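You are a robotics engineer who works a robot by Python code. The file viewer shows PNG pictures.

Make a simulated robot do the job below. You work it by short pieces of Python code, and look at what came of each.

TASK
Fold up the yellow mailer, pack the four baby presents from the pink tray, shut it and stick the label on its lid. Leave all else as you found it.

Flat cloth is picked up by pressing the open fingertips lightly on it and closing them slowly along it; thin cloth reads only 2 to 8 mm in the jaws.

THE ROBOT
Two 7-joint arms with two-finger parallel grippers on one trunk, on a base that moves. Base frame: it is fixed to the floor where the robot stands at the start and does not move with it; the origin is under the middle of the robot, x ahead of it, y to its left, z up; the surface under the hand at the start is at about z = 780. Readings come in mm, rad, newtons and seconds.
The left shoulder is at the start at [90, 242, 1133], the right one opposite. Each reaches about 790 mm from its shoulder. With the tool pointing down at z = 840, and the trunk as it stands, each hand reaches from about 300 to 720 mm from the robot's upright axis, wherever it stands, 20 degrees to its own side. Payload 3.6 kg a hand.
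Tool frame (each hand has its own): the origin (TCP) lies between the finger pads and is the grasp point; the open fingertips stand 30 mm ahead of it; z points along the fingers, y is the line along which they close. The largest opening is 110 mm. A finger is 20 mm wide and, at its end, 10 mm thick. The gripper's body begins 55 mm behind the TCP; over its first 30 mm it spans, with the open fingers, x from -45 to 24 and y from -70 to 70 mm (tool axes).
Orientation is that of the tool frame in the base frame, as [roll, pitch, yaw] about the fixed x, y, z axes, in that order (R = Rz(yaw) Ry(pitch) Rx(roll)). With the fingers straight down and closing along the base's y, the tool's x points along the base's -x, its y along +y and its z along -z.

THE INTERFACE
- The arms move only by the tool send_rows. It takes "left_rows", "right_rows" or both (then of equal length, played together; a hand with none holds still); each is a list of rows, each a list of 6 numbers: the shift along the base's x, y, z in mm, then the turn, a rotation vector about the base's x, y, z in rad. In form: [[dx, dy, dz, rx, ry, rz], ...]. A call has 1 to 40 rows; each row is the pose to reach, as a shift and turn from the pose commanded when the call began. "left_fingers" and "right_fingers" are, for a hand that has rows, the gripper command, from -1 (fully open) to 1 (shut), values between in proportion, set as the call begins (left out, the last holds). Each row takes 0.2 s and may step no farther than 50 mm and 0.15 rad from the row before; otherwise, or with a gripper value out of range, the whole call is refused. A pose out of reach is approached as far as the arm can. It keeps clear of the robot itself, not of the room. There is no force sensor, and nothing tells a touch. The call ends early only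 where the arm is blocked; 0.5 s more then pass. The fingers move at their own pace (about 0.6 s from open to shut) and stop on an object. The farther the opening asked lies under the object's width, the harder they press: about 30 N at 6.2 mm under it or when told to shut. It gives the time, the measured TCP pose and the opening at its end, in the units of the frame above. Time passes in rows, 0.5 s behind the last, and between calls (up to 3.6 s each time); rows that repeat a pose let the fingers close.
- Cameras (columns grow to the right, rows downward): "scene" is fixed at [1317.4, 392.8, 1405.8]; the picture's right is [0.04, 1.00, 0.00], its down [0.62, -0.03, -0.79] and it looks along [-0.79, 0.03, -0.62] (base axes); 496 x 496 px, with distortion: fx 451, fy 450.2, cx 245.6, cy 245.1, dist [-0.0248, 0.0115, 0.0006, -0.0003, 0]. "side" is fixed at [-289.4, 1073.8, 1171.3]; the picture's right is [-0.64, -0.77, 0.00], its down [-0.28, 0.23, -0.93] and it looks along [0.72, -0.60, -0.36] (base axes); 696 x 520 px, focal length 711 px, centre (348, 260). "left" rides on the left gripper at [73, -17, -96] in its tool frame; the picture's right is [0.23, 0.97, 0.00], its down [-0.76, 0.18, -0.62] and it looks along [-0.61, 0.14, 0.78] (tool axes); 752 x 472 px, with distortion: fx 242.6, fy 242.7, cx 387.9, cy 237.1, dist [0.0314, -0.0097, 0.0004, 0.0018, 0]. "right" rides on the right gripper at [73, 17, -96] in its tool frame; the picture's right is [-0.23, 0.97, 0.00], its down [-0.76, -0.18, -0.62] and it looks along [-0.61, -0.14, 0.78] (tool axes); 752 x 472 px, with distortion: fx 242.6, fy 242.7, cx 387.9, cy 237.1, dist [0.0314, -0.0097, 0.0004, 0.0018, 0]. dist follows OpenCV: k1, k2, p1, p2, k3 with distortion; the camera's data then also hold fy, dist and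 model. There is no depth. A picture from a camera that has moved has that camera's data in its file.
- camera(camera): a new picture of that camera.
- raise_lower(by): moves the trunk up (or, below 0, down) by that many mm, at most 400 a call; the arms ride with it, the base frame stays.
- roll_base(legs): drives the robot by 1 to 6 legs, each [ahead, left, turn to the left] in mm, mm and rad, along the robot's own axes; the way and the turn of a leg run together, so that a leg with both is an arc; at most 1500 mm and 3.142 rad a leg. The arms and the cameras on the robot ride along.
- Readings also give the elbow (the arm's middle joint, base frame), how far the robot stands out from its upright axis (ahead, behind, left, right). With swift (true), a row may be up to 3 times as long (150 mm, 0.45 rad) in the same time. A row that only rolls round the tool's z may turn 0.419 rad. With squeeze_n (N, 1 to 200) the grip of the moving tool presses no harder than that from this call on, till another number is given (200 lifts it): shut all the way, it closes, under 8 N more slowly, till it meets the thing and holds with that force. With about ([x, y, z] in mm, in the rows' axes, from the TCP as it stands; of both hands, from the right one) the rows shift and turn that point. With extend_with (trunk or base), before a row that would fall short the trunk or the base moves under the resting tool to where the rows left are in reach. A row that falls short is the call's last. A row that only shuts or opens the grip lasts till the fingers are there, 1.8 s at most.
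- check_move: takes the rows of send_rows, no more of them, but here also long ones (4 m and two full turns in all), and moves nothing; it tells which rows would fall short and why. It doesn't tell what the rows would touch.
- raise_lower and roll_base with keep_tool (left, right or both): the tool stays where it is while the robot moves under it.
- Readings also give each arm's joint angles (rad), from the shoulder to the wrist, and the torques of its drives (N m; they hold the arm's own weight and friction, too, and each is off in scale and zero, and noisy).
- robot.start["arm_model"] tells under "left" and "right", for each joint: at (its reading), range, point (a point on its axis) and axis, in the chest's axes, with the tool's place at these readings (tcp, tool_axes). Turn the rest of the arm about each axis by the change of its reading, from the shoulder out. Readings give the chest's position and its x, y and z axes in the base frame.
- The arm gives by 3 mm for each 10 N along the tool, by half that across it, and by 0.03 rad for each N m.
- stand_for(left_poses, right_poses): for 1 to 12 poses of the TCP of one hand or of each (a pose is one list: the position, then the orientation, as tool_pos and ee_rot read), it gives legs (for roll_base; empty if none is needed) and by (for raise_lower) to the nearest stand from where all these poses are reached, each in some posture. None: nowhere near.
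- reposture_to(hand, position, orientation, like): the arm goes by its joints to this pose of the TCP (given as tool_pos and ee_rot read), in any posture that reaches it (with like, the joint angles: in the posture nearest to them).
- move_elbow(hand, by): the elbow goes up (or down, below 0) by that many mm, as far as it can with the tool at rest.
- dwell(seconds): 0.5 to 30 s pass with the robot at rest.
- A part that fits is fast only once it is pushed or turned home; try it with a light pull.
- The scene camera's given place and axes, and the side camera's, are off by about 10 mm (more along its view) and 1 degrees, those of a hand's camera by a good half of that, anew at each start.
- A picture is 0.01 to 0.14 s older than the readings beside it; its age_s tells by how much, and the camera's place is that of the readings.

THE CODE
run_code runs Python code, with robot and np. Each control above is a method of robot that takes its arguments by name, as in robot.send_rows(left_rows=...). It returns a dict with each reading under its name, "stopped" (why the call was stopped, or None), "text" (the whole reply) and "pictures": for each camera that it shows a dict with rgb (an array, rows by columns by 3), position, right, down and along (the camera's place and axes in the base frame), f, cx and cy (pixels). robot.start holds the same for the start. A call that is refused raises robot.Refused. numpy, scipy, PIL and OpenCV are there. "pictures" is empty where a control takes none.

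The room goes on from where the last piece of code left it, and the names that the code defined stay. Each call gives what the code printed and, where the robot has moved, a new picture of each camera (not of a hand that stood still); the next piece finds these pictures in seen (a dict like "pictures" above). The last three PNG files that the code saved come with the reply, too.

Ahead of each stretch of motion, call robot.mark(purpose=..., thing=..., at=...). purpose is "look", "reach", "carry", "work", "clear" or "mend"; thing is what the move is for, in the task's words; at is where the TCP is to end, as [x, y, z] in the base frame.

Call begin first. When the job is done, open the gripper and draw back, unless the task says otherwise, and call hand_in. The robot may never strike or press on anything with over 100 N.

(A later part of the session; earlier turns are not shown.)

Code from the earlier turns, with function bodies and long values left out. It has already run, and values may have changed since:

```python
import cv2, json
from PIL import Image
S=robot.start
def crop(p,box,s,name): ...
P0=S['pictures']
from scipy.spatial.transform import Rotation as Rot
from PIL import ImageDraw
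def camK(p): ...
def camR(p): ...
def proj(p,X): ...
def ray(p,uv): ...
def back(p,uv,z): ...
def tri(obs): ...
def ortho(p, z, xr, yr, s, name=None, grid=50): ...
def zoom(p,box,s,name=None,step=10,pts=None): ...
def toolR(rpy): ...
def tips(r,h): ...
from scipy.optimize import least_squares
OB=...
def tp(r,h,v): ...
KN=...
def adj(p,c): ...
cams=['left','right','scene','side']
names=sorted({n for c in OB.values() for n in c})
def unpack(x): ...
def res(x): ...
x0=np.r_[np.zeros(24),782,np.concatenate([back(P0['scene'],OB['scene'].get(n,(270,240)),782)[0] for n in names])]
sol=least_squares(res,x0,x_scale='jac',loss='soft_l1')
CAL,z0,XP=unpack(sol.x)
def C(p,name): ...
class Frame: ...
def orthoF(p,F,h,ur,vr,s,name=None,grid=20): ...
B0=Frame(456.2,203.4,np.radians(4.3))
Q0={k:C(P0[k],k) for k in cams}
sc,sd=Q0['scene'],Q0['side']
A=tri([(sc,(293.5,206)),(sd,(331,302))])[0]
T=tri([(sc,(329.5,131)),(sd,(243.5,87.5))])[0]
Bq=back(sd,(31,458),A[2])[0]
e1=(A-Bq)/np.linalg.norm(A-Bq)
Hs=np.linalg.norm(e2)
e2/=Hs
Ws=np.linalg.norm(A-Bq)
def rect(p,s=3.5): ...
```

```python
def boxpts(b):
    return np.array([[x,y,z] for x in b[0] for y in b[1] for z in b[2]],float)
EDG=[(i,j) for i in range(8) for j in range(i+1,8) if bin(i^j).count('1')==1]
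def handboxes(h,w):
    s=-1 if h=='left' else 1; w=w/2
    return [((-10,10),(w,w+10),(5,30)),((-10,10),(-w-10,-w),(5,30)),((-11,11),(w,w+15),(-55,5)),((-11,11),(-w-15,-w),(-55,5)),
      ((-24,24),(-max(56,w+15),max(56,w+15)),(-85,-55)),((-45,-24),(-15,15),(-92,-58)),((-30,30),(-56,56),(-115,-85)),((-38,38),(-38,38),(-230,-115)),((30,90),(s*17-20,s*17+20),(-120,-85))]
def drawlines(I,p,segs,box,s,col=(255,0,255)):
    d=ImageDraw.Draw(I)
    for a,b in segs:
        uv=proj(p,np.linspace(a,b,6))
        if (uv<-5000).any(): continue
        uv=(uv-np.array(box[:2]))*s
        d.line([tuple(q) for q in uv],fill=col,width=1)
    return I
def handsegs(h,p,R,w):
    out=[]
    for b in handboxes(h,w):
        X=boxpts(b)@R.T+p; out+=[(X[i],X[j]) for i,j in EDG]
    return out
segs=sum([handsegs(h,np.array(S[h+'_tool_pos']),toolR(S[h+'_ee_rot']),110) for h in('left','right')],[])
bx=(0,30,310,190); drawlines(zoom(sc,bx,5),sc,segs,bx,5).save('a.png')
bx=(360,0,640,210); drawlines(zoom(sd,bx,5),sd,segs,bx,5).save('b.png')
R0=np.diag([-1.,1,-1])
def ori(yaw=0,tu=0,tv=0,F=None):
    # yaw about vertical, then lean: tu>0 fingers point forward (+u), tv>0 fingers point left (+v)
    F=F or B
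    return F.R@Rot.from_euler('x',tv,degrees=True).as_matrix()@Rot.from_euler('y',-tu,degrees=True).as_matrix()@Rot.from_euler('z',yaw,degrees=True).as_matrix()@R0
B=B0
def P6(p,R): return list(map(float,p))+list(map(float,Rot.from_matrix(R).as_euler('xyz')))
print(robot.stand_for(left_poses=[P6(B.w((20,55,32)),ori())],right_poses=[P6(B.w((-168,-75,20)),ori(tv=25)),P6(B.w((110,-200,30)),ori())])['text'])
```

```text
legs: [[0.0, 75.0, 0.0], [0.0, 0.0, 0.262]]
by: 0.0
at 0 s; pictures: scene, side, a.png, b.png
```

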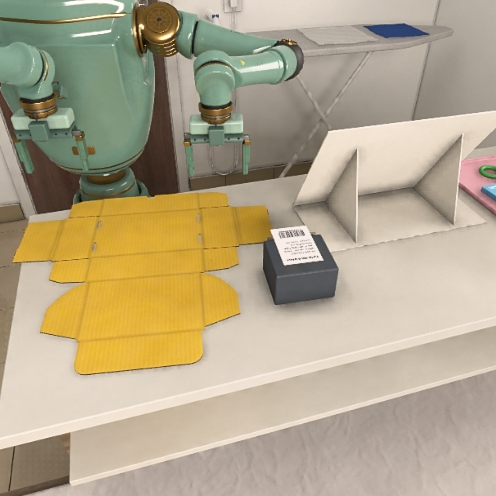

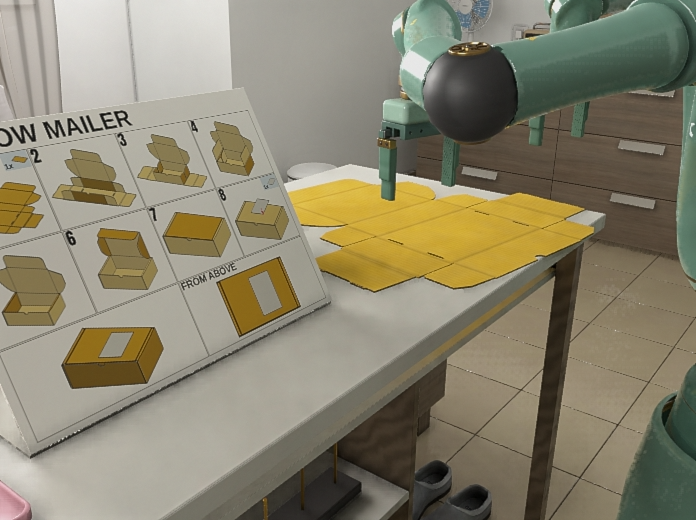

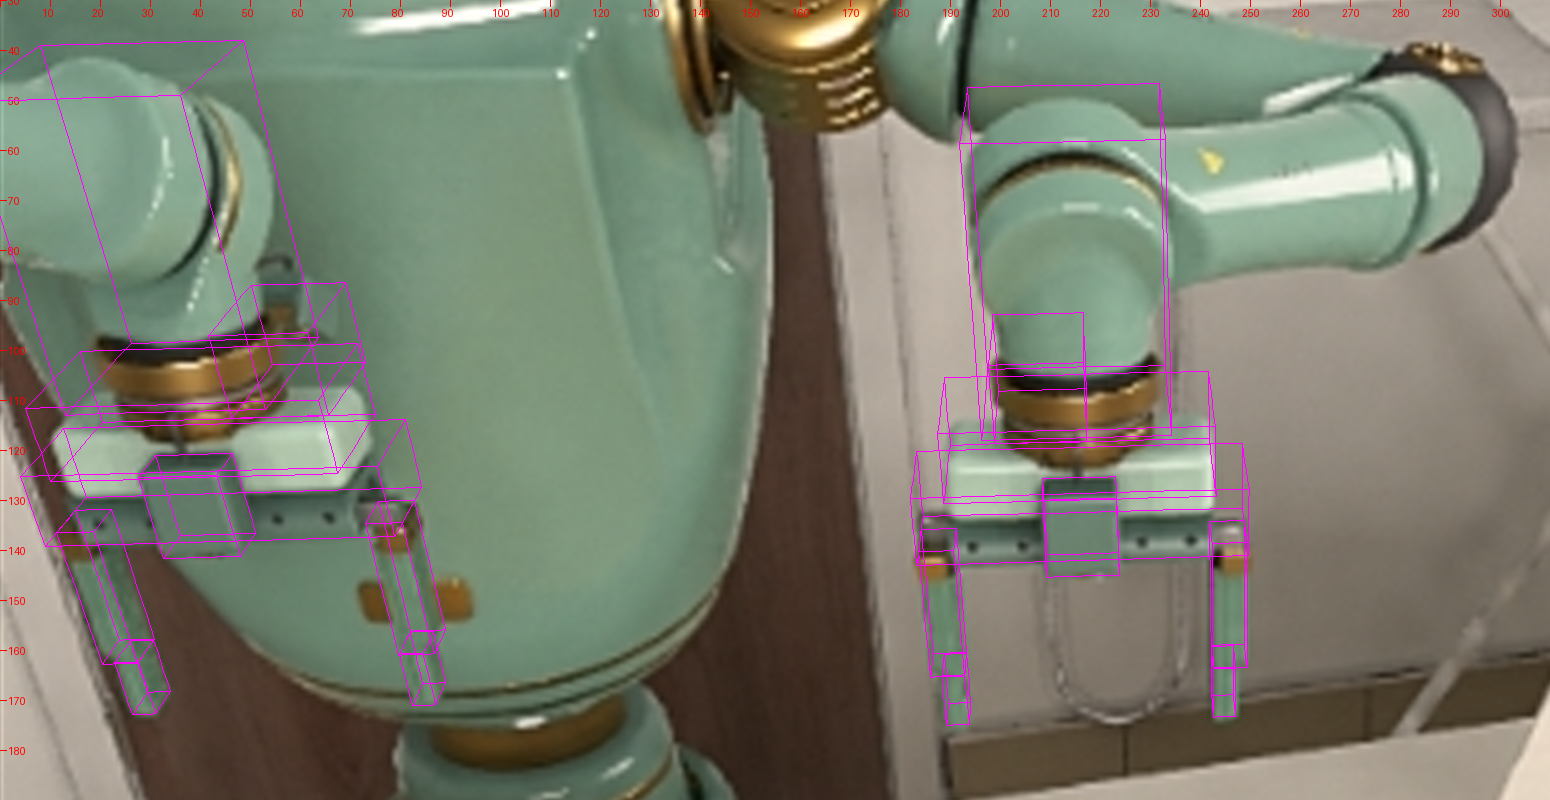

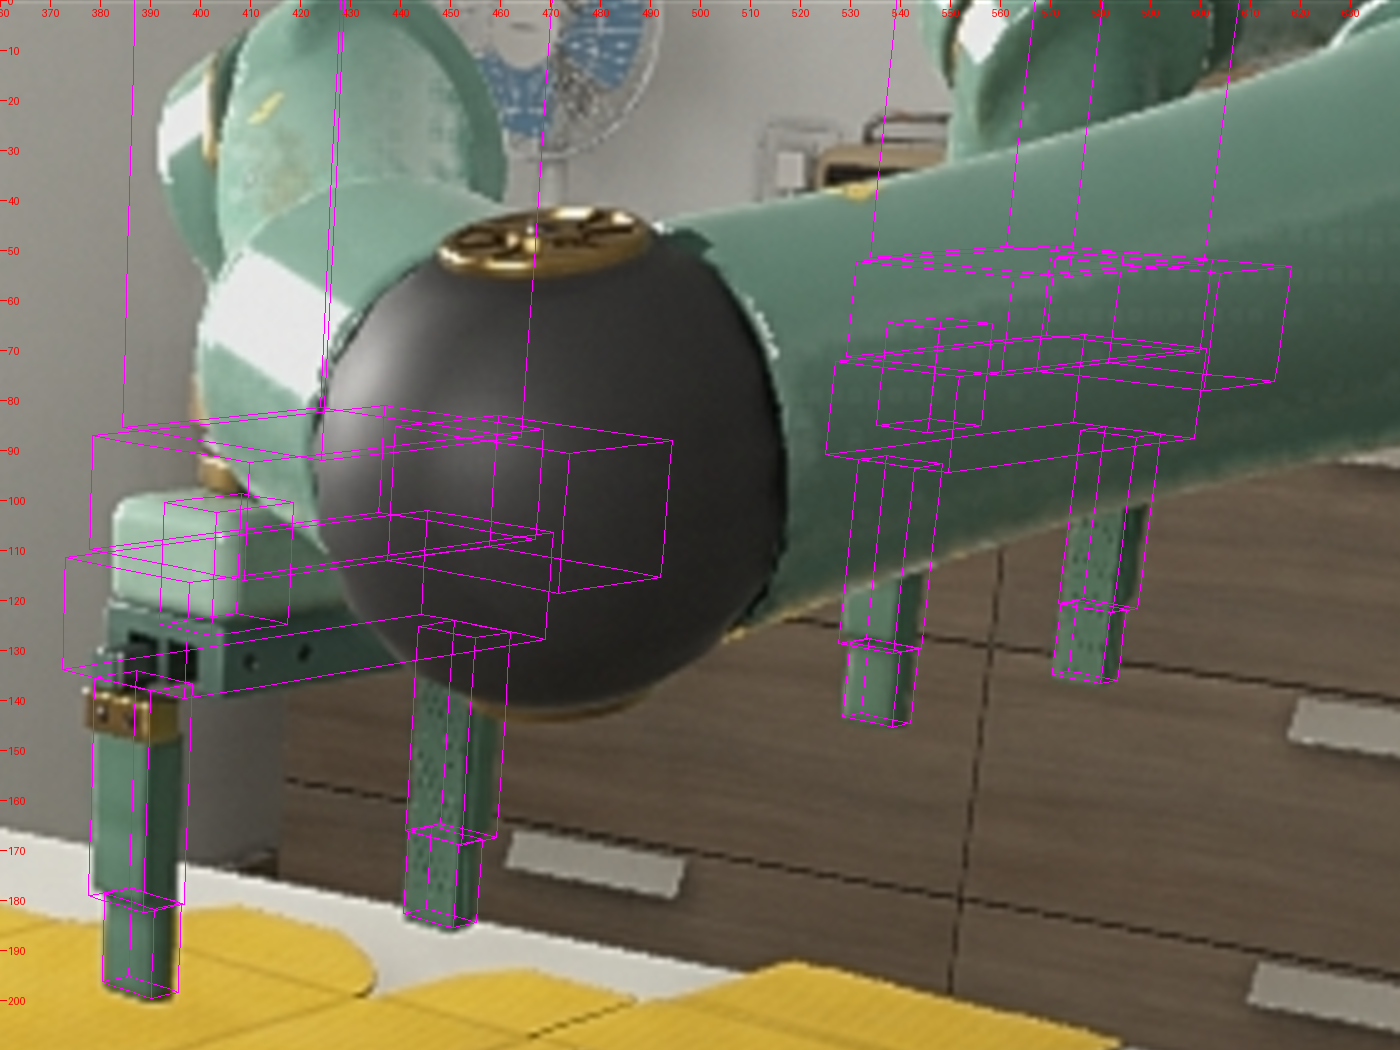

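```python
robot.mark(purpose='reach',thing='yellow mailer',at=[394.7,370.3,926.2])
r=robot.roll_base(legs=[[-30,168,0.075]],keep_tool='both')
print(r['text'])
```

```text
clock: 4.1
left_tool_pos: [395.4, 367.5, 925.9]
left_ee_rot: [-3.138, 0.001, 3.134]
left_width: 109.7
left_joint angles: [1.304, 0.693, -1.07, 2.051, 2.258, -2.423, 2.077]
left_joint torques: [12.5, 1.5, 5.86, 1.35, -0.02, -0.1, -0.02]
left_elbow: [258.9, 612.8, 1029.0]
right_tool_pos: [409.8, 19.4, 954.0]
right_ee_rot: [-3.14, 0.001, 3.137]
right_width: 110.0
right_joint angles: [2.021, 0.782, -1.834, 2.094, -1.974, 1.696, -2.302]
right_joint torques: [11.63, -0.87, 7.41, -1.09, -0.06, -0.22, 0.07]
right_elbow: [313.9, -252.0, 1186.6]
trunk travel left (down, up): [-251.0, 512.0]
robot x, y, heading: [-34.6, 163.8, 0.066]
stands out: [504.0, 296.0, 494.0, 510.0]
chest position: [33.2, 171.7, 1137.7]
chest axes: [[0.9782, 0.0691, -0.196], [-0.0704, 0.9975, 0.0003], [0.1956, 0.0135, 0.9806]]
at 4 s; pictures: scene, side
```

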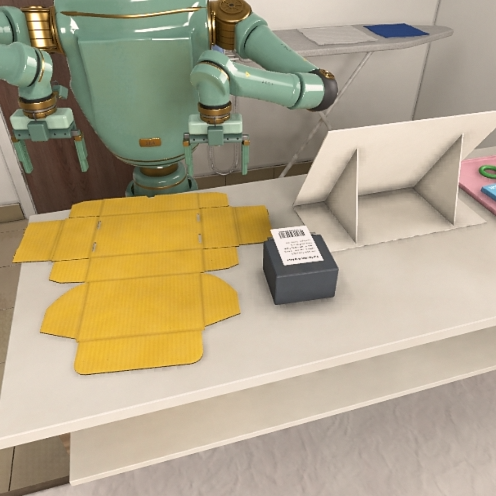

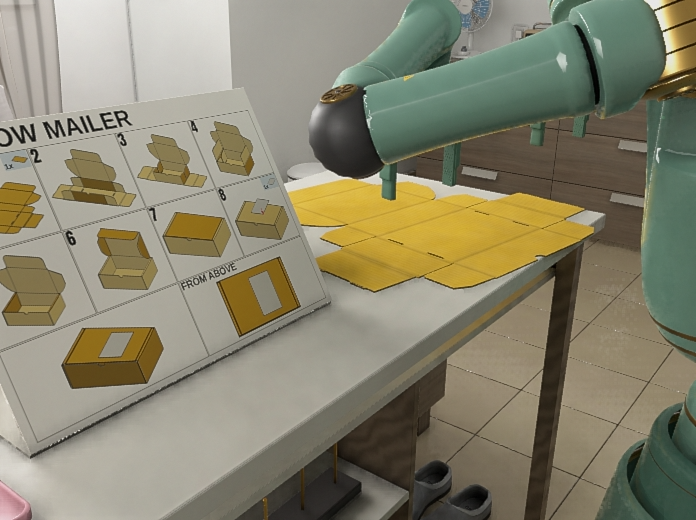

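```python
from scipy.spatial.transform import Slerp
from scipy.interpolate import PchipInterpolator
CMD={}; LAST=[r]; HIST=[]
def meas(h,r=None):
    r=r or LAST[0]; return np.array(r[h+'_tool_pos'],float),toolR(r[h+'_ee_rot'])
def sync(*hs):
    for h in hs or('left','right'): CMD[h]=meas(h)
sync()
def ang(Ra,Rb): return np.linalg.norm(Rot.from_matrix(Rb@Ra.T).as_rotvec())
def at(pl,R,c=(0,0,30),F=None):
    "pose with tool point c at frame point pl"
    F=F or B; return (F.w(pl)-R@np.array(c,float),R)
def flow(start,wps,v=40,w=0.13,ease=True,n=None):
    "smooth path through waypoints, sampled into rows"
    W=[start]+list(wps)
    d=[max(np.linalg.norm(b[0]-a[0])/v,ang(a[1],b[1])/w,1e-3) for a,b in zip(W,W[1:])]
    t=np.r_[0,np.cumsum(d)]; Pp=PchipInterpolator(t,np.array([a[0] for a in W]))
    sl=Slerp(t,Rot.from_matrix([a[1] for a in W]))
    N=n or max(1,int(np.ceil(t[-1]*(1.22 if ease else 1))))
    while True:
        s=np.arange(1,N+1)/N
        if ease: s=s-0.5*np.sin(2*np.pi*s)/(2*np.pi)*0.6
        tt=np.clip(s*t[-1],0,t[-1]); out=list(zip(Pp(tt),sl(tt).as_matrix()))
        A=[start]+out
        if all(np.linalg.norm(b[0]-a[0])<49.5 and ang(a[1],b[1])<0.148 for a,b in zip(A,A[1:])): return out
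        N+=1
def torows(h,poses,c=None):
    p0,Rr=c or CMD[h]
    return [[*map(float,p-p0),*map(float,Rot.from_matrix(R@Rr.T).as_rotvec())] for p,R in poses]
def fing(w): return float(np.clip(1-w/55.,-1,1))
def pad(L,Rr):
    if L is not None and Rr is not None:
        n=max(len(L),len(Rr)); L=L+[L[-1]]*(n-len(L)); Rr=Rr+[Rr[-1]]*(n-len(Rr))
    return L,Rr
def check(L=None,R=None):
    L,R=pad(L,R); k={}
    n=len(L or R); idx=list(range(n)) if n<=40 else sorted(set(np.linspace(0,n-1,40).round().astype(int)))
    if L: k['left_rows']=torows('left',[L[i] for i in idx])
    if R: k['right_rows']=torows('right',[R[i] for i in idx])
    t=robot.check_move(**k)['text']; print(t); return t
def report(r):
    for h in('left','right'):
        p,R=meas(h,r); e=B.R.T@(p-CMD[h][0]); er=B.R.T@Rot.from_matrix(R@CMD[h][1].T).as_rotvec()
        print(h,'tip',B.l(p+R[:,2]*30).round(1),'err',e.round(1),er.round(3),'w',r[h+'_width'],'elbow',r[h+'_elbow'],'q',r[h+'_joint angles'],'tq',r[h+'_joint torques'])
    print('t',r['clock'],'stopped',r['stopped'],'chest',r['chest position'])
class Short(Exception): pass
def go(L=None,R=None,lw=None,rw=None,quiet=False,**kw):
    if L is None and lw is not None: L=[CMD['left']]
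    if R is None and rw is not None: R=[CMD['right']]
    L,R=pad(L,R); n=len(L or R)
    for i in range(0,n,40):
        k=dict(kw)
        if L: k['left_rows']=torows('left',L[i:i+40])
        if R: k['right_rows']=torows('right',R[i:i+40])
        if i==0:
            if lw is not None: k['left_fingers']=fing(lw)
            if rw is not None: k['right_fingers']=fing(rw)
        r=robot.send_rows(**k); LAST[0]=r; HIST.append(r)
        if L: CMD['left']=L[i:i+40][-1]
        if R: CMD['right']=R[i:i+40][-1]
        if r['stopped'] or 'short' in r['text']:
            print(r['text']); report(r); raise Short()
    if not quiet: report(r)
    return r
def pic(name): return C(robot.camera(camera=name)['pictures'][name],name)
# front wall arc
def fw(th,pre=2.0,ov=14,tu=0,tv=22,v=-80):
    t=np.radians(th); R=ori(tu=tu,tv=tv)
    if th<=90: return at((-79-(78-pre)*np.cos(t)-1.1*np.sin(t),v,1+(78-pre)*np.sin(t)),R,(-10,0,30-ov))
    rr=78-ov
    return at((-79-rr*np.cos(t)-1.1*np.sin(t),v,1+rr*np.sin(t)-1.1*np.cos(t)+3*min(1,(th-90)/20)),R,(-10,0,30))
Lp=flow(CMD['left'],[at((18,60,50),ori()),at((20,55,6),ori())])
a=fw(0,pre=-6,tu=20)
Rp=flow(CMD['right'],[(a[0]+B.R@np.array([-6,-10,60]),a[1]),a])
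arc=[fw(t,tu=20*max(0,1-t/80)) for t in np.arange(0,119,9)]
check(Lp,Rp+arc)
print(len(Lp),len(Rp))
```

```text
right hand would fall short: row 4, 5, 6, 7, 8, 9, 10, 11 (row 4: joint 4 at its end (1 is at the shoulder); short by 35.0 mm and 0.105 rad; another posture of the arm reaches the last pose; with extend_with the robot looks for a place from which the rows are in reach)
6 8
at 4 s; pictures: scene, side
```

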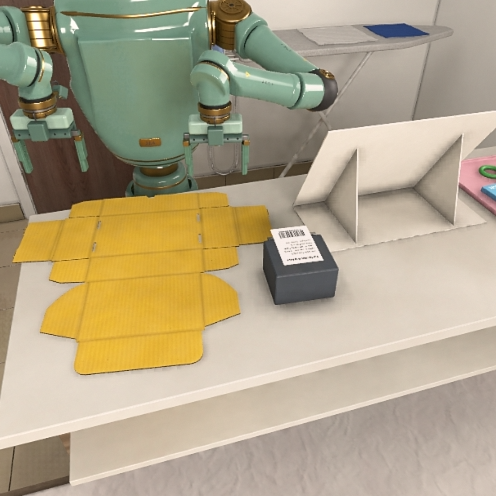

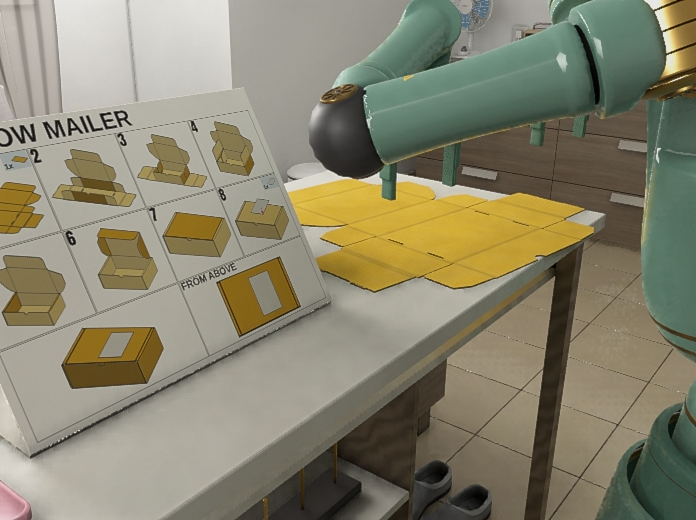

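```python
AM=S['arm_model']
def fk(h,q,r=None):
    r=r or LAST[0]; m=AM[h]; Rm=np.eye(3); t=np.zeros(3); pts=[];axs=[]
    for i in range(7):
        p=Rm@np.array(m['point'][i])+t; a=Rm@np.array(m['axis'][i]); a/=np.linalg.norm(a); pts.append(p); axs.append(a)
        D=Rot.from_rotvec(a*(q[i]-m['at'][i])).as_matrix(); Rm=D@Rm; t=D@(t-p)+p
    Cc=np.array(r['chest axes']).T; c=np.array(r['chest position'])
    return Cc@(Rm@np.array(m['tcp'])+t)+c, Cc@Rm@np.array(m['tool_axes']).T, np.array(pts)@Cc.T+c, np.array(axs)@Cc.T
for h in('left','right'):
    p,R,pts,_=fk(h,r[h+'_joint angles']); print(p-meas(h)[0],ang(R,meas(h)[1]),pts.round(0))
for q4 in(0.035,2.513):
    q=list(r['right_joint angles']);q[3]=q4; pts=fk('right',q)[2]; print(np.linalg.norm(pts[5]-pts[1]))
def simik(h,poses,q=None,r=None,show=True):
    q=np.array(q if q is not None else (r or LAST[0])[h+'_joint angles'],float); rg=np.array(AM[h]['range']); out=[]
    for p,R in poses:
        for it in range(25):
            pp,RR,pts,ax=fk(h,q,r); e=np.r_[(p-pp)/300,Rot.from_matrix(R@RR.T).as_rotvec()]
            if np.linalg.norm(e)<1e-3: break
            J=np.r_[np.cross(ax,pp-pts).T/300,ax.T]
            mg=np.minimum(q-rg[:,0],rg[:,1]-q); Wt=np.diag(np.clip(mg/0.4,0.03,1))
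            dq=Wt@J.T@np.linalg.solve(J@Wt@J.T+1e-4*np.eye(6),e); q=np.clip(q+dq*min(1,0.3/np.abs(dq).max()),rg[:,0],rg[:,1])
        out.append((q.copy(),np.linalg.norm(e[:3])*300,np.linalg.norm(e[3:]),pts))
    if show:
        Qs=np.array([o[0] for o in out]); print(h,'maxerr',round(max(o[1] for o in out),1),round(max(o[2] for o in out),3),'margin',np.minimum(Qs-rg[:,0],rg[:,1]-Qs).min(0).round(2),'qend',q.round(2))
    return out
for tu,tv in((0,22),(8,22),(0,10),(10,10),(12,30)):
    a=fw(0,pre=-6,tu=tu,tv=tv)
    Rp=flow(CMD['right'],[(a[0]+B.R@np.array([-4,-10,50]),a[1]),a])
    arc=[fw(t,tu=tu*max(0,1-t/60),tv=tv) for t in np.arange(0,119,9)]
    print(tu,tv); simik('right',Rp+arc); check(Lp,Rp+arc)
```

```text
[-1.062  0.977  1.135] 0.003468634998925205 [[  40.  346. 1134.]
 [  35.  414. 1134.]
 [  95.  478. 1102.]
 [ 257.  610. 1032.]
 [ 319.  539. 1055.]
 [ 394.  369. 1117.]
 [ 394.  369. 1062.]]
[-0.643  0.464  0.537] 0.001660331768028802 [[  64.   -0. 1134.]
 [  69.  -68. 1134.]
 [ 138. -130. 1151.]
 [ 318. -251. 1187.]
 [ 366. -168. 1176.]
 [ 409.   20. 1145.]
 [ 409.   20. 1090.]]
600.9890027136054
242.10703529252737
0 22
right maxerr 0.1 0.001 margin [0.99 1.13 0.67 0.06 0.4  1.22 0.79] qend [ 1.67  0.73 -1.75  2.04 -1.97  1.19 -2.18]
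every row is in reach
8 22
right maxerr 4.1 0.011 margin [0.98 1.12 0.61 0.   0.11 1.22 0.81] qend [ 1.7   0.72 -1.79  2.04 -1.95  1.16 -2.17]
right hand would fall short: row 5 (row 5: joint 4 at its end (1 is at the shoulder); short by 12.0 mm and 0.035 rad; another posture of the arm reaches the last pose; with extend_with the robot looks for a place from which the rows are in reach)
0 10
right maxerr 0.3 0.001 margin [0.98 0.98 0.61 0.1  0.4  1.2  0.8 ] qend [ 1.75  0.58 -1.81  2.   -2.06  1.4  -2.12]
every row is in reach
10 10
right maxerr 0.2 0.001 margin [0.97 0.93 0.51 0.01 0.1  1.2  0.82] qend [ 1.75  0.58 -1.81  2.   -2.06  1.4  -2.13]
every row is in reach
12 30
right maxerr 22.7 0.055 margin [0.99 1.22 0.66 0.   0.   1.24 0.68] qend [ 1.39  0.81 -1.46  2.04 -2.02  1.23 -2.33]
right hand would fall short: row 4, 5, 6, 8 (row 4: joint 4 at its end (1 is at the shoulder); short by 14.0 mm and 0.035 rad; another posture of the arm reaches the last pose; with extend_with the robot looks for a place from which the rows are in reach)
at 4 s; pictures: scene, side
```

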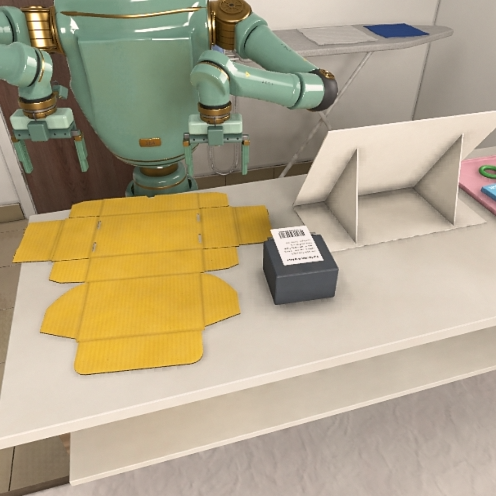

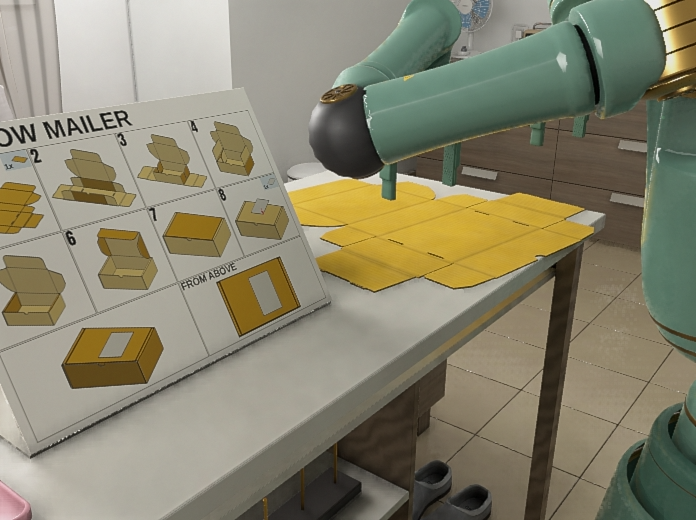

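```python
def handpts(h,w,step=12):
    out=[]
    for b in handboxes(h,w):
        g=[np.linspace(lo,hi,max(2,int(np.ceil((hi-lo)/step))+1)) for lo,hi in b]
        G=np.array(np.meshgrid(*g)).reshape(3,-1).T
        on=np.zeros(len(G),bool)
        for k in range(3): on|=(G[:,k]==b[k][0])|(G[:,k]==b[k][1])
        G=G[on]
        if b[2][0]==-230: G=G[np.hypot(G[:,0],G[:,1])<47]
        out.append(G)
    return np.concatenate(out)
from scipy.spatial import cKDTree
def hh(L,R,lw,rw):
    L,R=pad(L or [CMD['left']],R or [CMD['right']]); a=handpts('left',lw); b=handpts('right',rw)
    d=[cKDTree(a@l[1].T+l[0]).query(b@r_[1].T+r_[0])[0].min() for l,r_ in zip(L,R)]
    print('hand gap',np.round(d).astype(int)); return min(d)
a=fw(0,pre=-7,tu=8,tv=12)
Rp=flow(CMD['right'],[(a[0]+B.R@np.array([0,-10,55]),a[1]),a],v=35)
Lp=flow(CMD['left'],[at((18,60,50),ori()),at((20,55,6),ori())],n=len(Rp))
arc=[fw(t,tu=8*max(0,1-t/60),tv=12+10*min(1,t/90)) for t in np.arange(0,119,9)]
hh(Lp,Rp+arc,110,0); check(Lp,Rp+arc)
robot.mark(purpose='reach',thing='yellow mailer: front wall',at=list(Rp[-1][0]))
r=go(Lp,Rp,rw=0)
```

```text
hand gap [195 165 143 134 121 118 115 111 110 103 101  97  93  88  84  79  75  72  72  73  76  71  66]
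every row is in reach
left tip [21.3 55.8  4.4] err [ 1.3  0.9 -1.6] [-0.001  0.    -0.001] w 109.7 elbow [285.6, 477.1, 957.1] q [1.105, 0.225, -1.04, 1.494, 1.703, -2.272, 1.836] tq [14.04, -1.65, 4.74, 3.59, -0.12, -0.04, 0.01]
right tip [-171.6  -76.5  -13.9] err [0.5 0.5 0.1] [-0.007  0.003  0.001] w 0.0 elbow [346.9, -198.0, 1063.1] q [1.546, 0.583, -2.009, 2.36, -2.717, 1.4, -1.581] tq [10.19, 0.82, 5.7, 3.06, -0.29, -0.41, 0.09]
t 6.3 stopped None chest [32.9, 171.8, 1137.9]
at 6 s; pictures: scene, right, left, side
```

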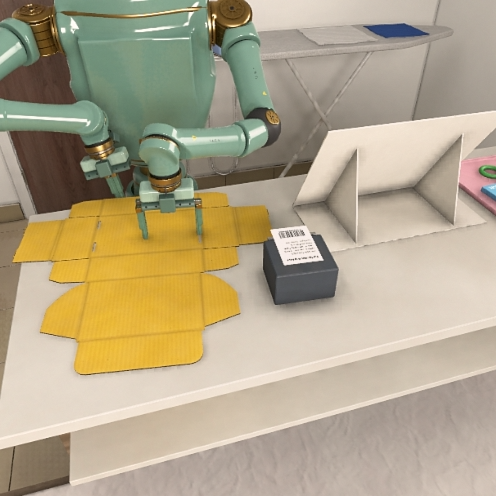

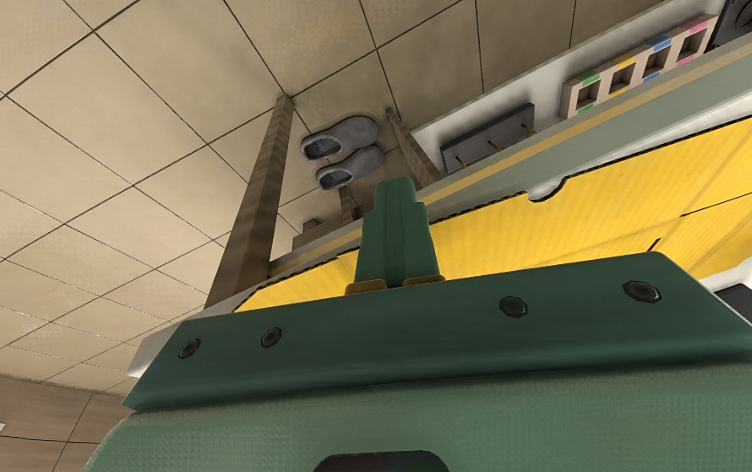

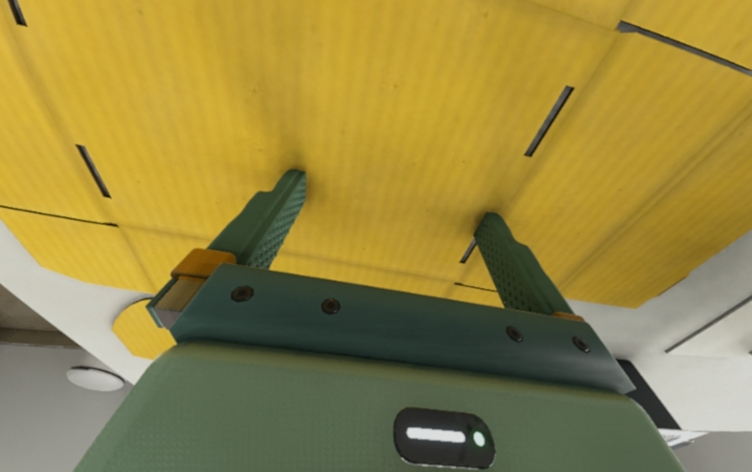

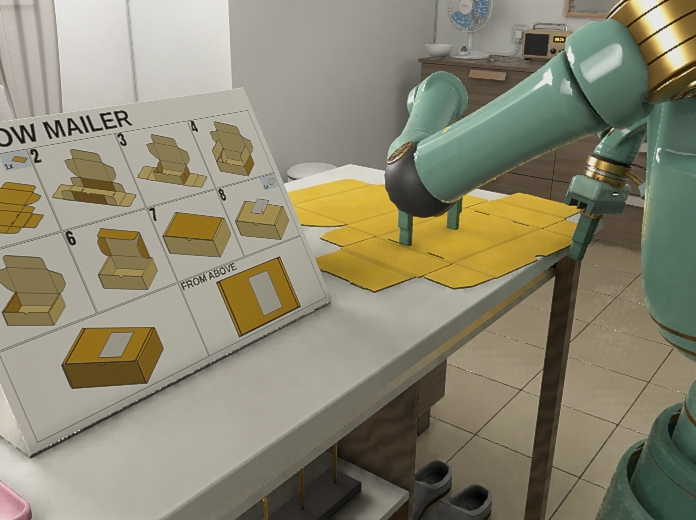

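```python
def hinge(p,ax,deg):
    D=Rot.from_rotvec(np.array(ax,float)*np.radians(deg)).as_matrix(); T=np.eye(4); T[:3,:3]=D; p=np.array(p,float); T[:3,3]=p-D@p; return T
HZ=1.1
def panels(A={},zs=2.2):
    g=lambda k:A.get(k,0); out={}
    def add(n,T,poly): out[n]=np.array([[u,v,zs] for u,v in poly])@T[:3,:3].T+T[:3,3]
    I=np.eye(4); add('base',I,[(-79,-123),(79,-123),(79,123),(-79,123)])
    TF=hinge((-79,0,HZ),(0,1,0),g('F')); TB=hinge((79,0,HZ),(0,-1,0),g('B'))
    add('F',TF,[(-79,-120),(-79,120),(-157,120),(-157,10),(-147,0),(-157,-10),(-157,-120)]); add('B',TB,[(79,-120),(79,120),(157,120),(157,-120)])
    TL=TB@hinge((157,0,HZ),(0,-1,0),g('lid')); add('lid',TL,[(157,-112),(157,112),(312,112),(312,-112)])
    TT=TL@hinge((312,0,HZ),(0,-1,0),g('tuck')); add('tuck',TT,[(312,-107),(312,107),(363,107),(377,101),(383,87),(383,-87),(377,-101),(363,-107)])
    for s,n in((1,'L'),(-1,'R')):
        for d,m,T in((-1,'F',TF),(1,'B',TB)):
            add(m+n,T@hinge((0,s*120,HZ),(s,0,0),g(m+n)),[(d*82,s*120),(d*82,s*191),(d*85,s*194),(d*138,s*194),(d*150,s*170),(d*153,s*120)])
        T1=hinge((0,s*123,HZ),(s,0,0),g('o'+n)); add('o'+n,T1,[(-80,s*123),(80,s*123),(80,s*202),(-80,s*202)])
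        T2=T1@hinge((0,s*202,HZ),(s,0,0),g('r'+n)/2); T3=T2@hinge((0,s*208,HZ),(s,0,0),g('r'+n)/2)
        add('i'+n,T3,[(-76,s*208),(76,s*208),(73,s*283.5),(-73,s*283.5)])
        add('w'+n,TL@hinge((0,s*112,HZ),(s,0,0),g('w'+n)),[(159,s*112),(162,s*126),(178,s*150),(200,s*169),(226,s*181),(281,s*181),(305,s*112)])
        for d in(1,-1): add('s'+n+str(d),I,[(d*25.5,s*114.5),(d*58,s*114.5),(d*58,s*119),(d*25.5,s*119)])
    return out
def overlay(p,A={},box=None,s=2,name=None,F=None,only=None,hands=False):
    F=F or B; box=box or (0,0,p['rgb'].shape[1],p['rgb'].shape[0]); segs=[]
    for n,X in panels(A).items():
        if only and n not in only: continue
        X=F.w(X); segs+=list(zip(X,np.roll(X,1,0)))
    I=drawlines(zoom(p,box,s,step=20),p,segs,box,s,(0,0,255))
    if hands: drawlines(I,p,sum([handsegs(h,*meas(h),LAST[0][h+'_width']) for h in('left','right')],[]),box,s)
    if name: I.save(name)
    return I
def V(n): return C(seen[n],n)
overlay(V('left'),{},(0,0,752,340),2,'a.png'); overlay(V('right'),{},(150,90,752,330),2.5,'b.png'); overlay(V('side'),{},(270,130,630,310),4,'c.png',hands=True)
```

```text
at 6 s; pictures: a.png, b.png, c.png
```

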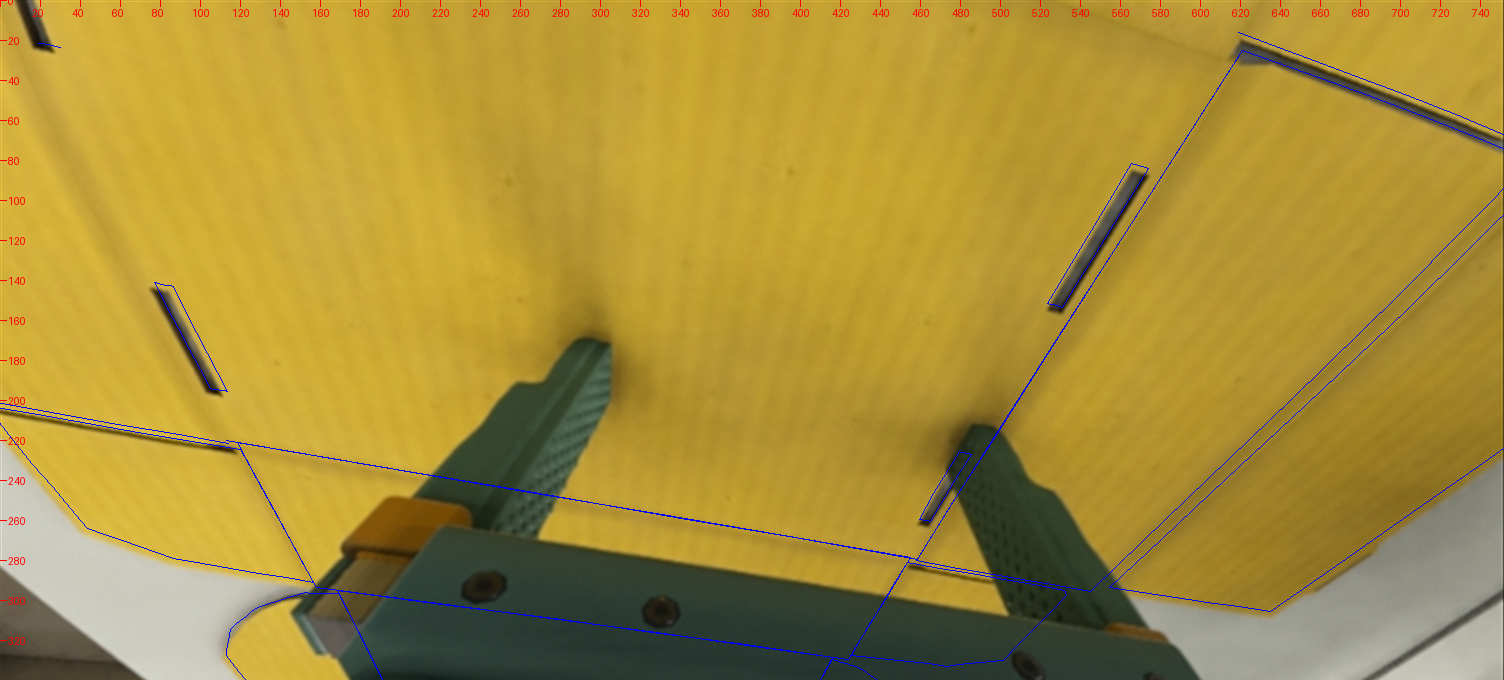

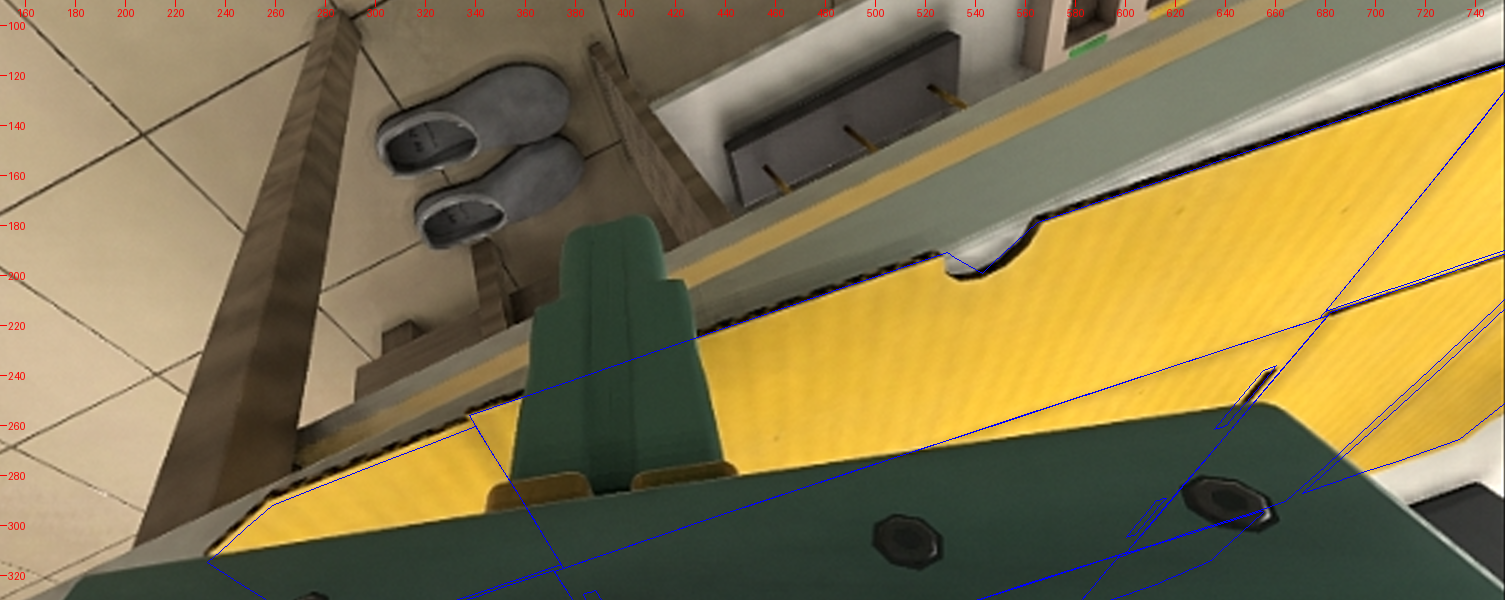

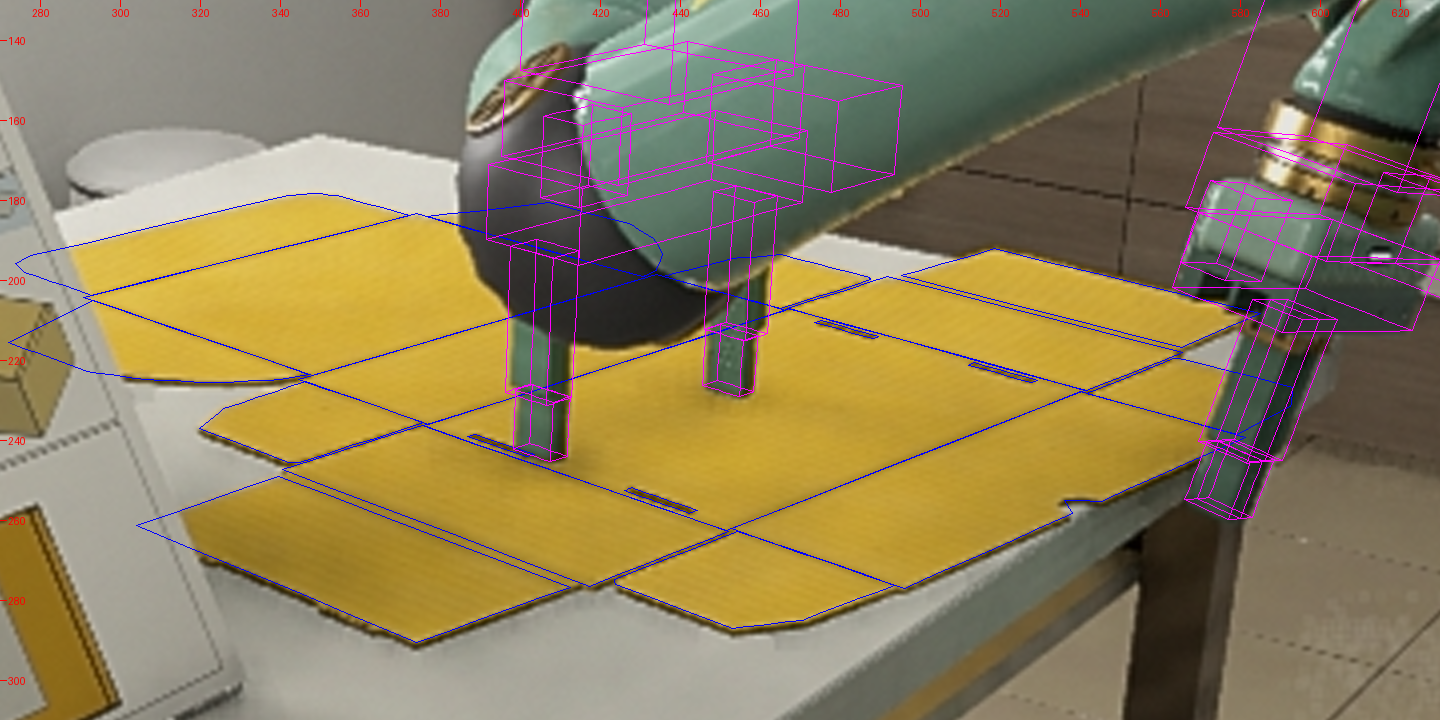

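```python
sync()
robot.mark(purpose='work',thing='yellow mailer: hold base, fold front wall',at=list(arc[-1][0]))
r=go([(CMD['left'][0]+np.array([0,0,-4.5]),CMD['left'][1])],[fw(0,pre=-1,tu=8,tv=12)])
```

```text
left tip [19.3 56.3  4.1] err [-2.1  0.5  4.2] [ 0.001 -0.001  0.004] w 109.6 elbow [282.3, 474.3, 951.3] q [1.091, 0.216, -1.021, 1.492, 1.695, -2.292, 1.834] tq [11.31, -1.73, 3.32, 2.67, 0.04, 0.05, -0.01]
right tip [-165.9  -77.9  -13.8] err [-0.1 -1.2  0.1] [ 0.003 -0.004  0.001] w 0.0 elbow [344.8, -200.4, 1060.1] q [1.55, 0.59, -2.005, 2.353, -2.716, 1.386, -1.588] tq [9.95, 0.77, 6.0, 3.12, -0.38, -0.4, 0.14]
t 6.7 stopped None chest [31.6, 172.1, 1137.5]
at 7 s; pictures: scene, right, side
```

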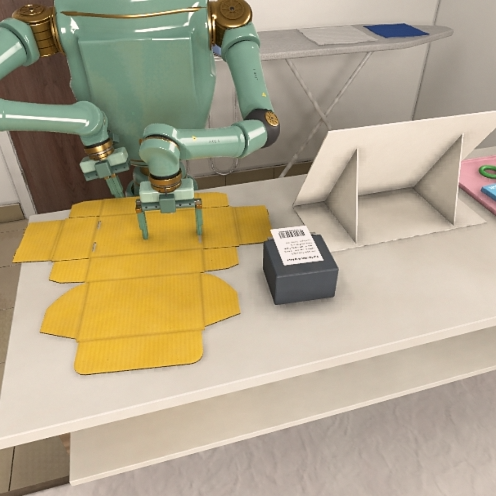

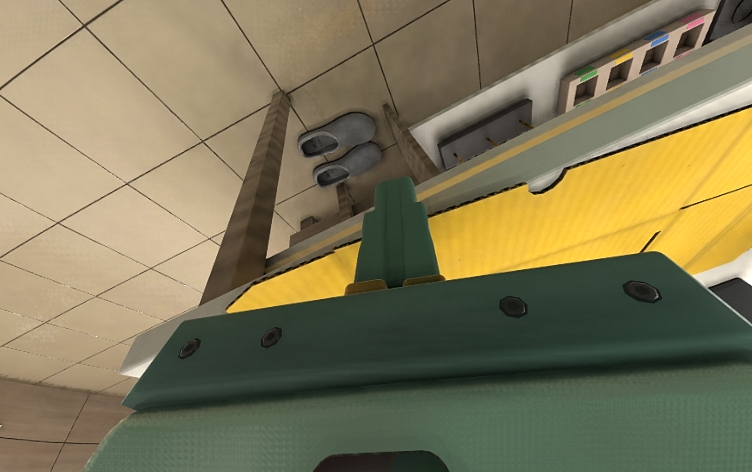

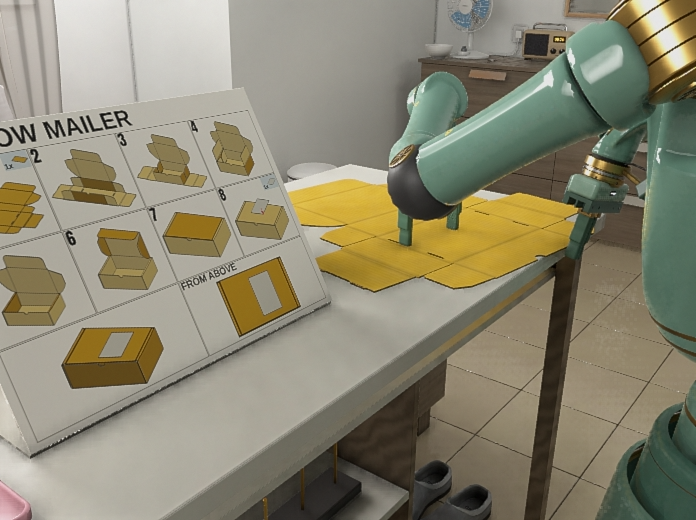

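```python
B=Frame(456.7,203.4,np.radians(4.3),780.); HZ=1.4
f=lambda t:fw(t,tu=8*max(0,1-t/60),tv=12+10*min(1,t/90),pre=2.5,ov=15)
r=go(R=[f(t) for t in (0,4,10,18,28,39,50)])
```

```text
left tip [19.1 55.8  3.1] err [-1.8 -0.1  4.2] [ 0.001 -0.002  0.004] w 109.6 elbow [280.9, 474.2, 951.0] q [1.093, 0.215, -1.021, 1.492, 1.693, -2.29, 1.836] tq [11.25, -1.5, 2.57, 1.97, 0.05, -0.23, -0.09]
right tip [-138.2  -75.    45.2] err [-0.3  0.2  0.8] [ 0.006 -0.004 -0.003] w 0.0 elbow [333.4, -230.6, 1097.6] q [1.66, 0.709, -1.843, 2.311, -2.272, 1.257, -1.829] tq [10.27, 0.49, 6.73, 1.4, -0.2, -0.42, 0.12]
t 8.5 stopped None chest [31.9, 172.1, 1137.4]
at 9 s; pictures: scene, right, side
```

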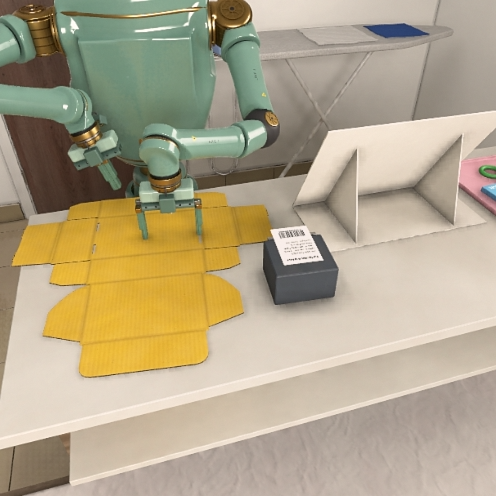

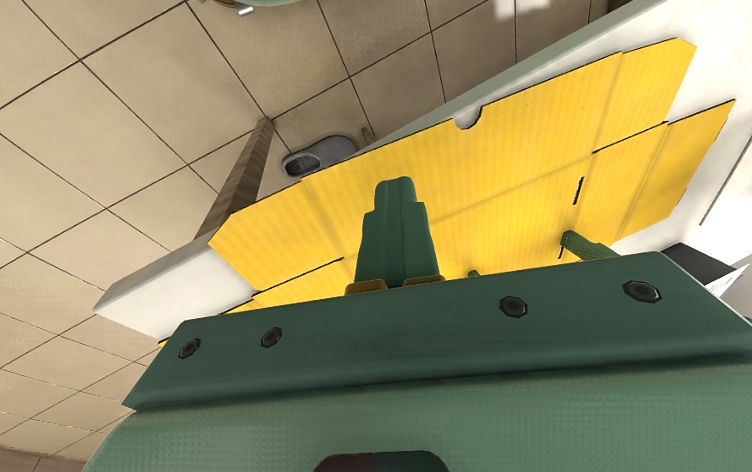

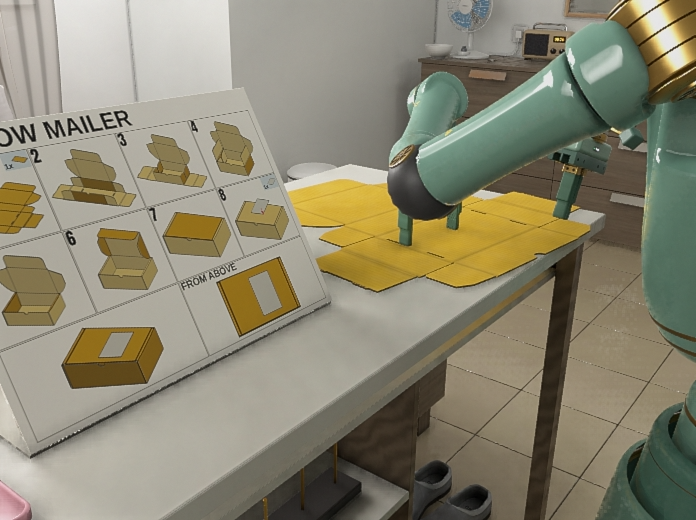

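```python
def ymask(p):
    hsv=cv2.cvtColor(p['rgb'],cv2.COLOR_RGB2HSV).astype(float)
    return ((hsv[...,0]>15)&(hsv[...,0]<34)&(hsv[...,1]>120)&(hsv[...,2]>70))
_pan=panels
def panels(A={},zs=2.8): return _pan(A,zs)
def render(p,A,F,ss=2,only=None):
    h,w=p['rgb'].shape[:2]; m=np.zeros((h*ss,w*ss),np.uint8)
    for n,X in panels(A).items():
        if n[0]=='s' or (only and n not in only): continue
        X=F.w(X); Y=np.concatenate([np.linspace(a,b,5)[:-1] for a,b in zip(X,np.roll(X,-1,0))])
        uv=proj(p,Y); uv=uv[(uv>-5000).all(1)]
        if len(uv)>2: cv2.fillPoly(m,[np.round(((uv+0.5)*ss-0.5)*16).astype(np.int32)],255,cv2.LINE_8,4)
    return cv2.resize(m,(w,h),interpolation=cv2.INTER_AREA)/255.
def fitpts(obs,A0={},free=(),F0=None,fixF=False):
    "obs: (cam, panel, (u,v) on the flat blank, pixel)"
    F0=F0 or B
    def un(x):
        A=dict(A0); A.update(dict(zip(free,x[3:]))); return (F0 if fixF else Frame(x[0],x[1],x[2],F0.o[2])),A
    def rs(x):
        F,A=un(x); return np.concatenate([proj(p,F.w(ppt(A,n,uv)))[0]-px for p,n,uv,px in obs]+[(x[:3]-x0[:3])*1e-3])
    x0=np.r_[F0.o[:2],F0.a,[A0.get(k,0) for k in free]]
    s=least_squares(rs,x0,x_scale='jac'); F,A=un(s.x); print('frame',F.o.round(1),round(np.degrees(F.a),2),{k:round(A[k],1) for k in free},'res',s.fun[:-3].round(1)); return F,A
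FLAT=panels({})
def ppt(A,n,uv):
    X0=FLAT[n]; X=panels(A)[n]; M=np.linalg.lstsq(np.c_[X0[:,:2],np.ones(len(X0))],X,rcond=None)[0]
    return np.r_[uv,1]@M
pl=pic('left')
overlay(pl,{},(0,0,752,340),2,'a.png'); overlay(V('right'),{},(150,20,752,350),2.5,'b.png'); overlay(V('scene'),{},(0,170,290,385),5,'c.png')
```

```text
at 9 s; pictures: a.png, b.png, c.png
```

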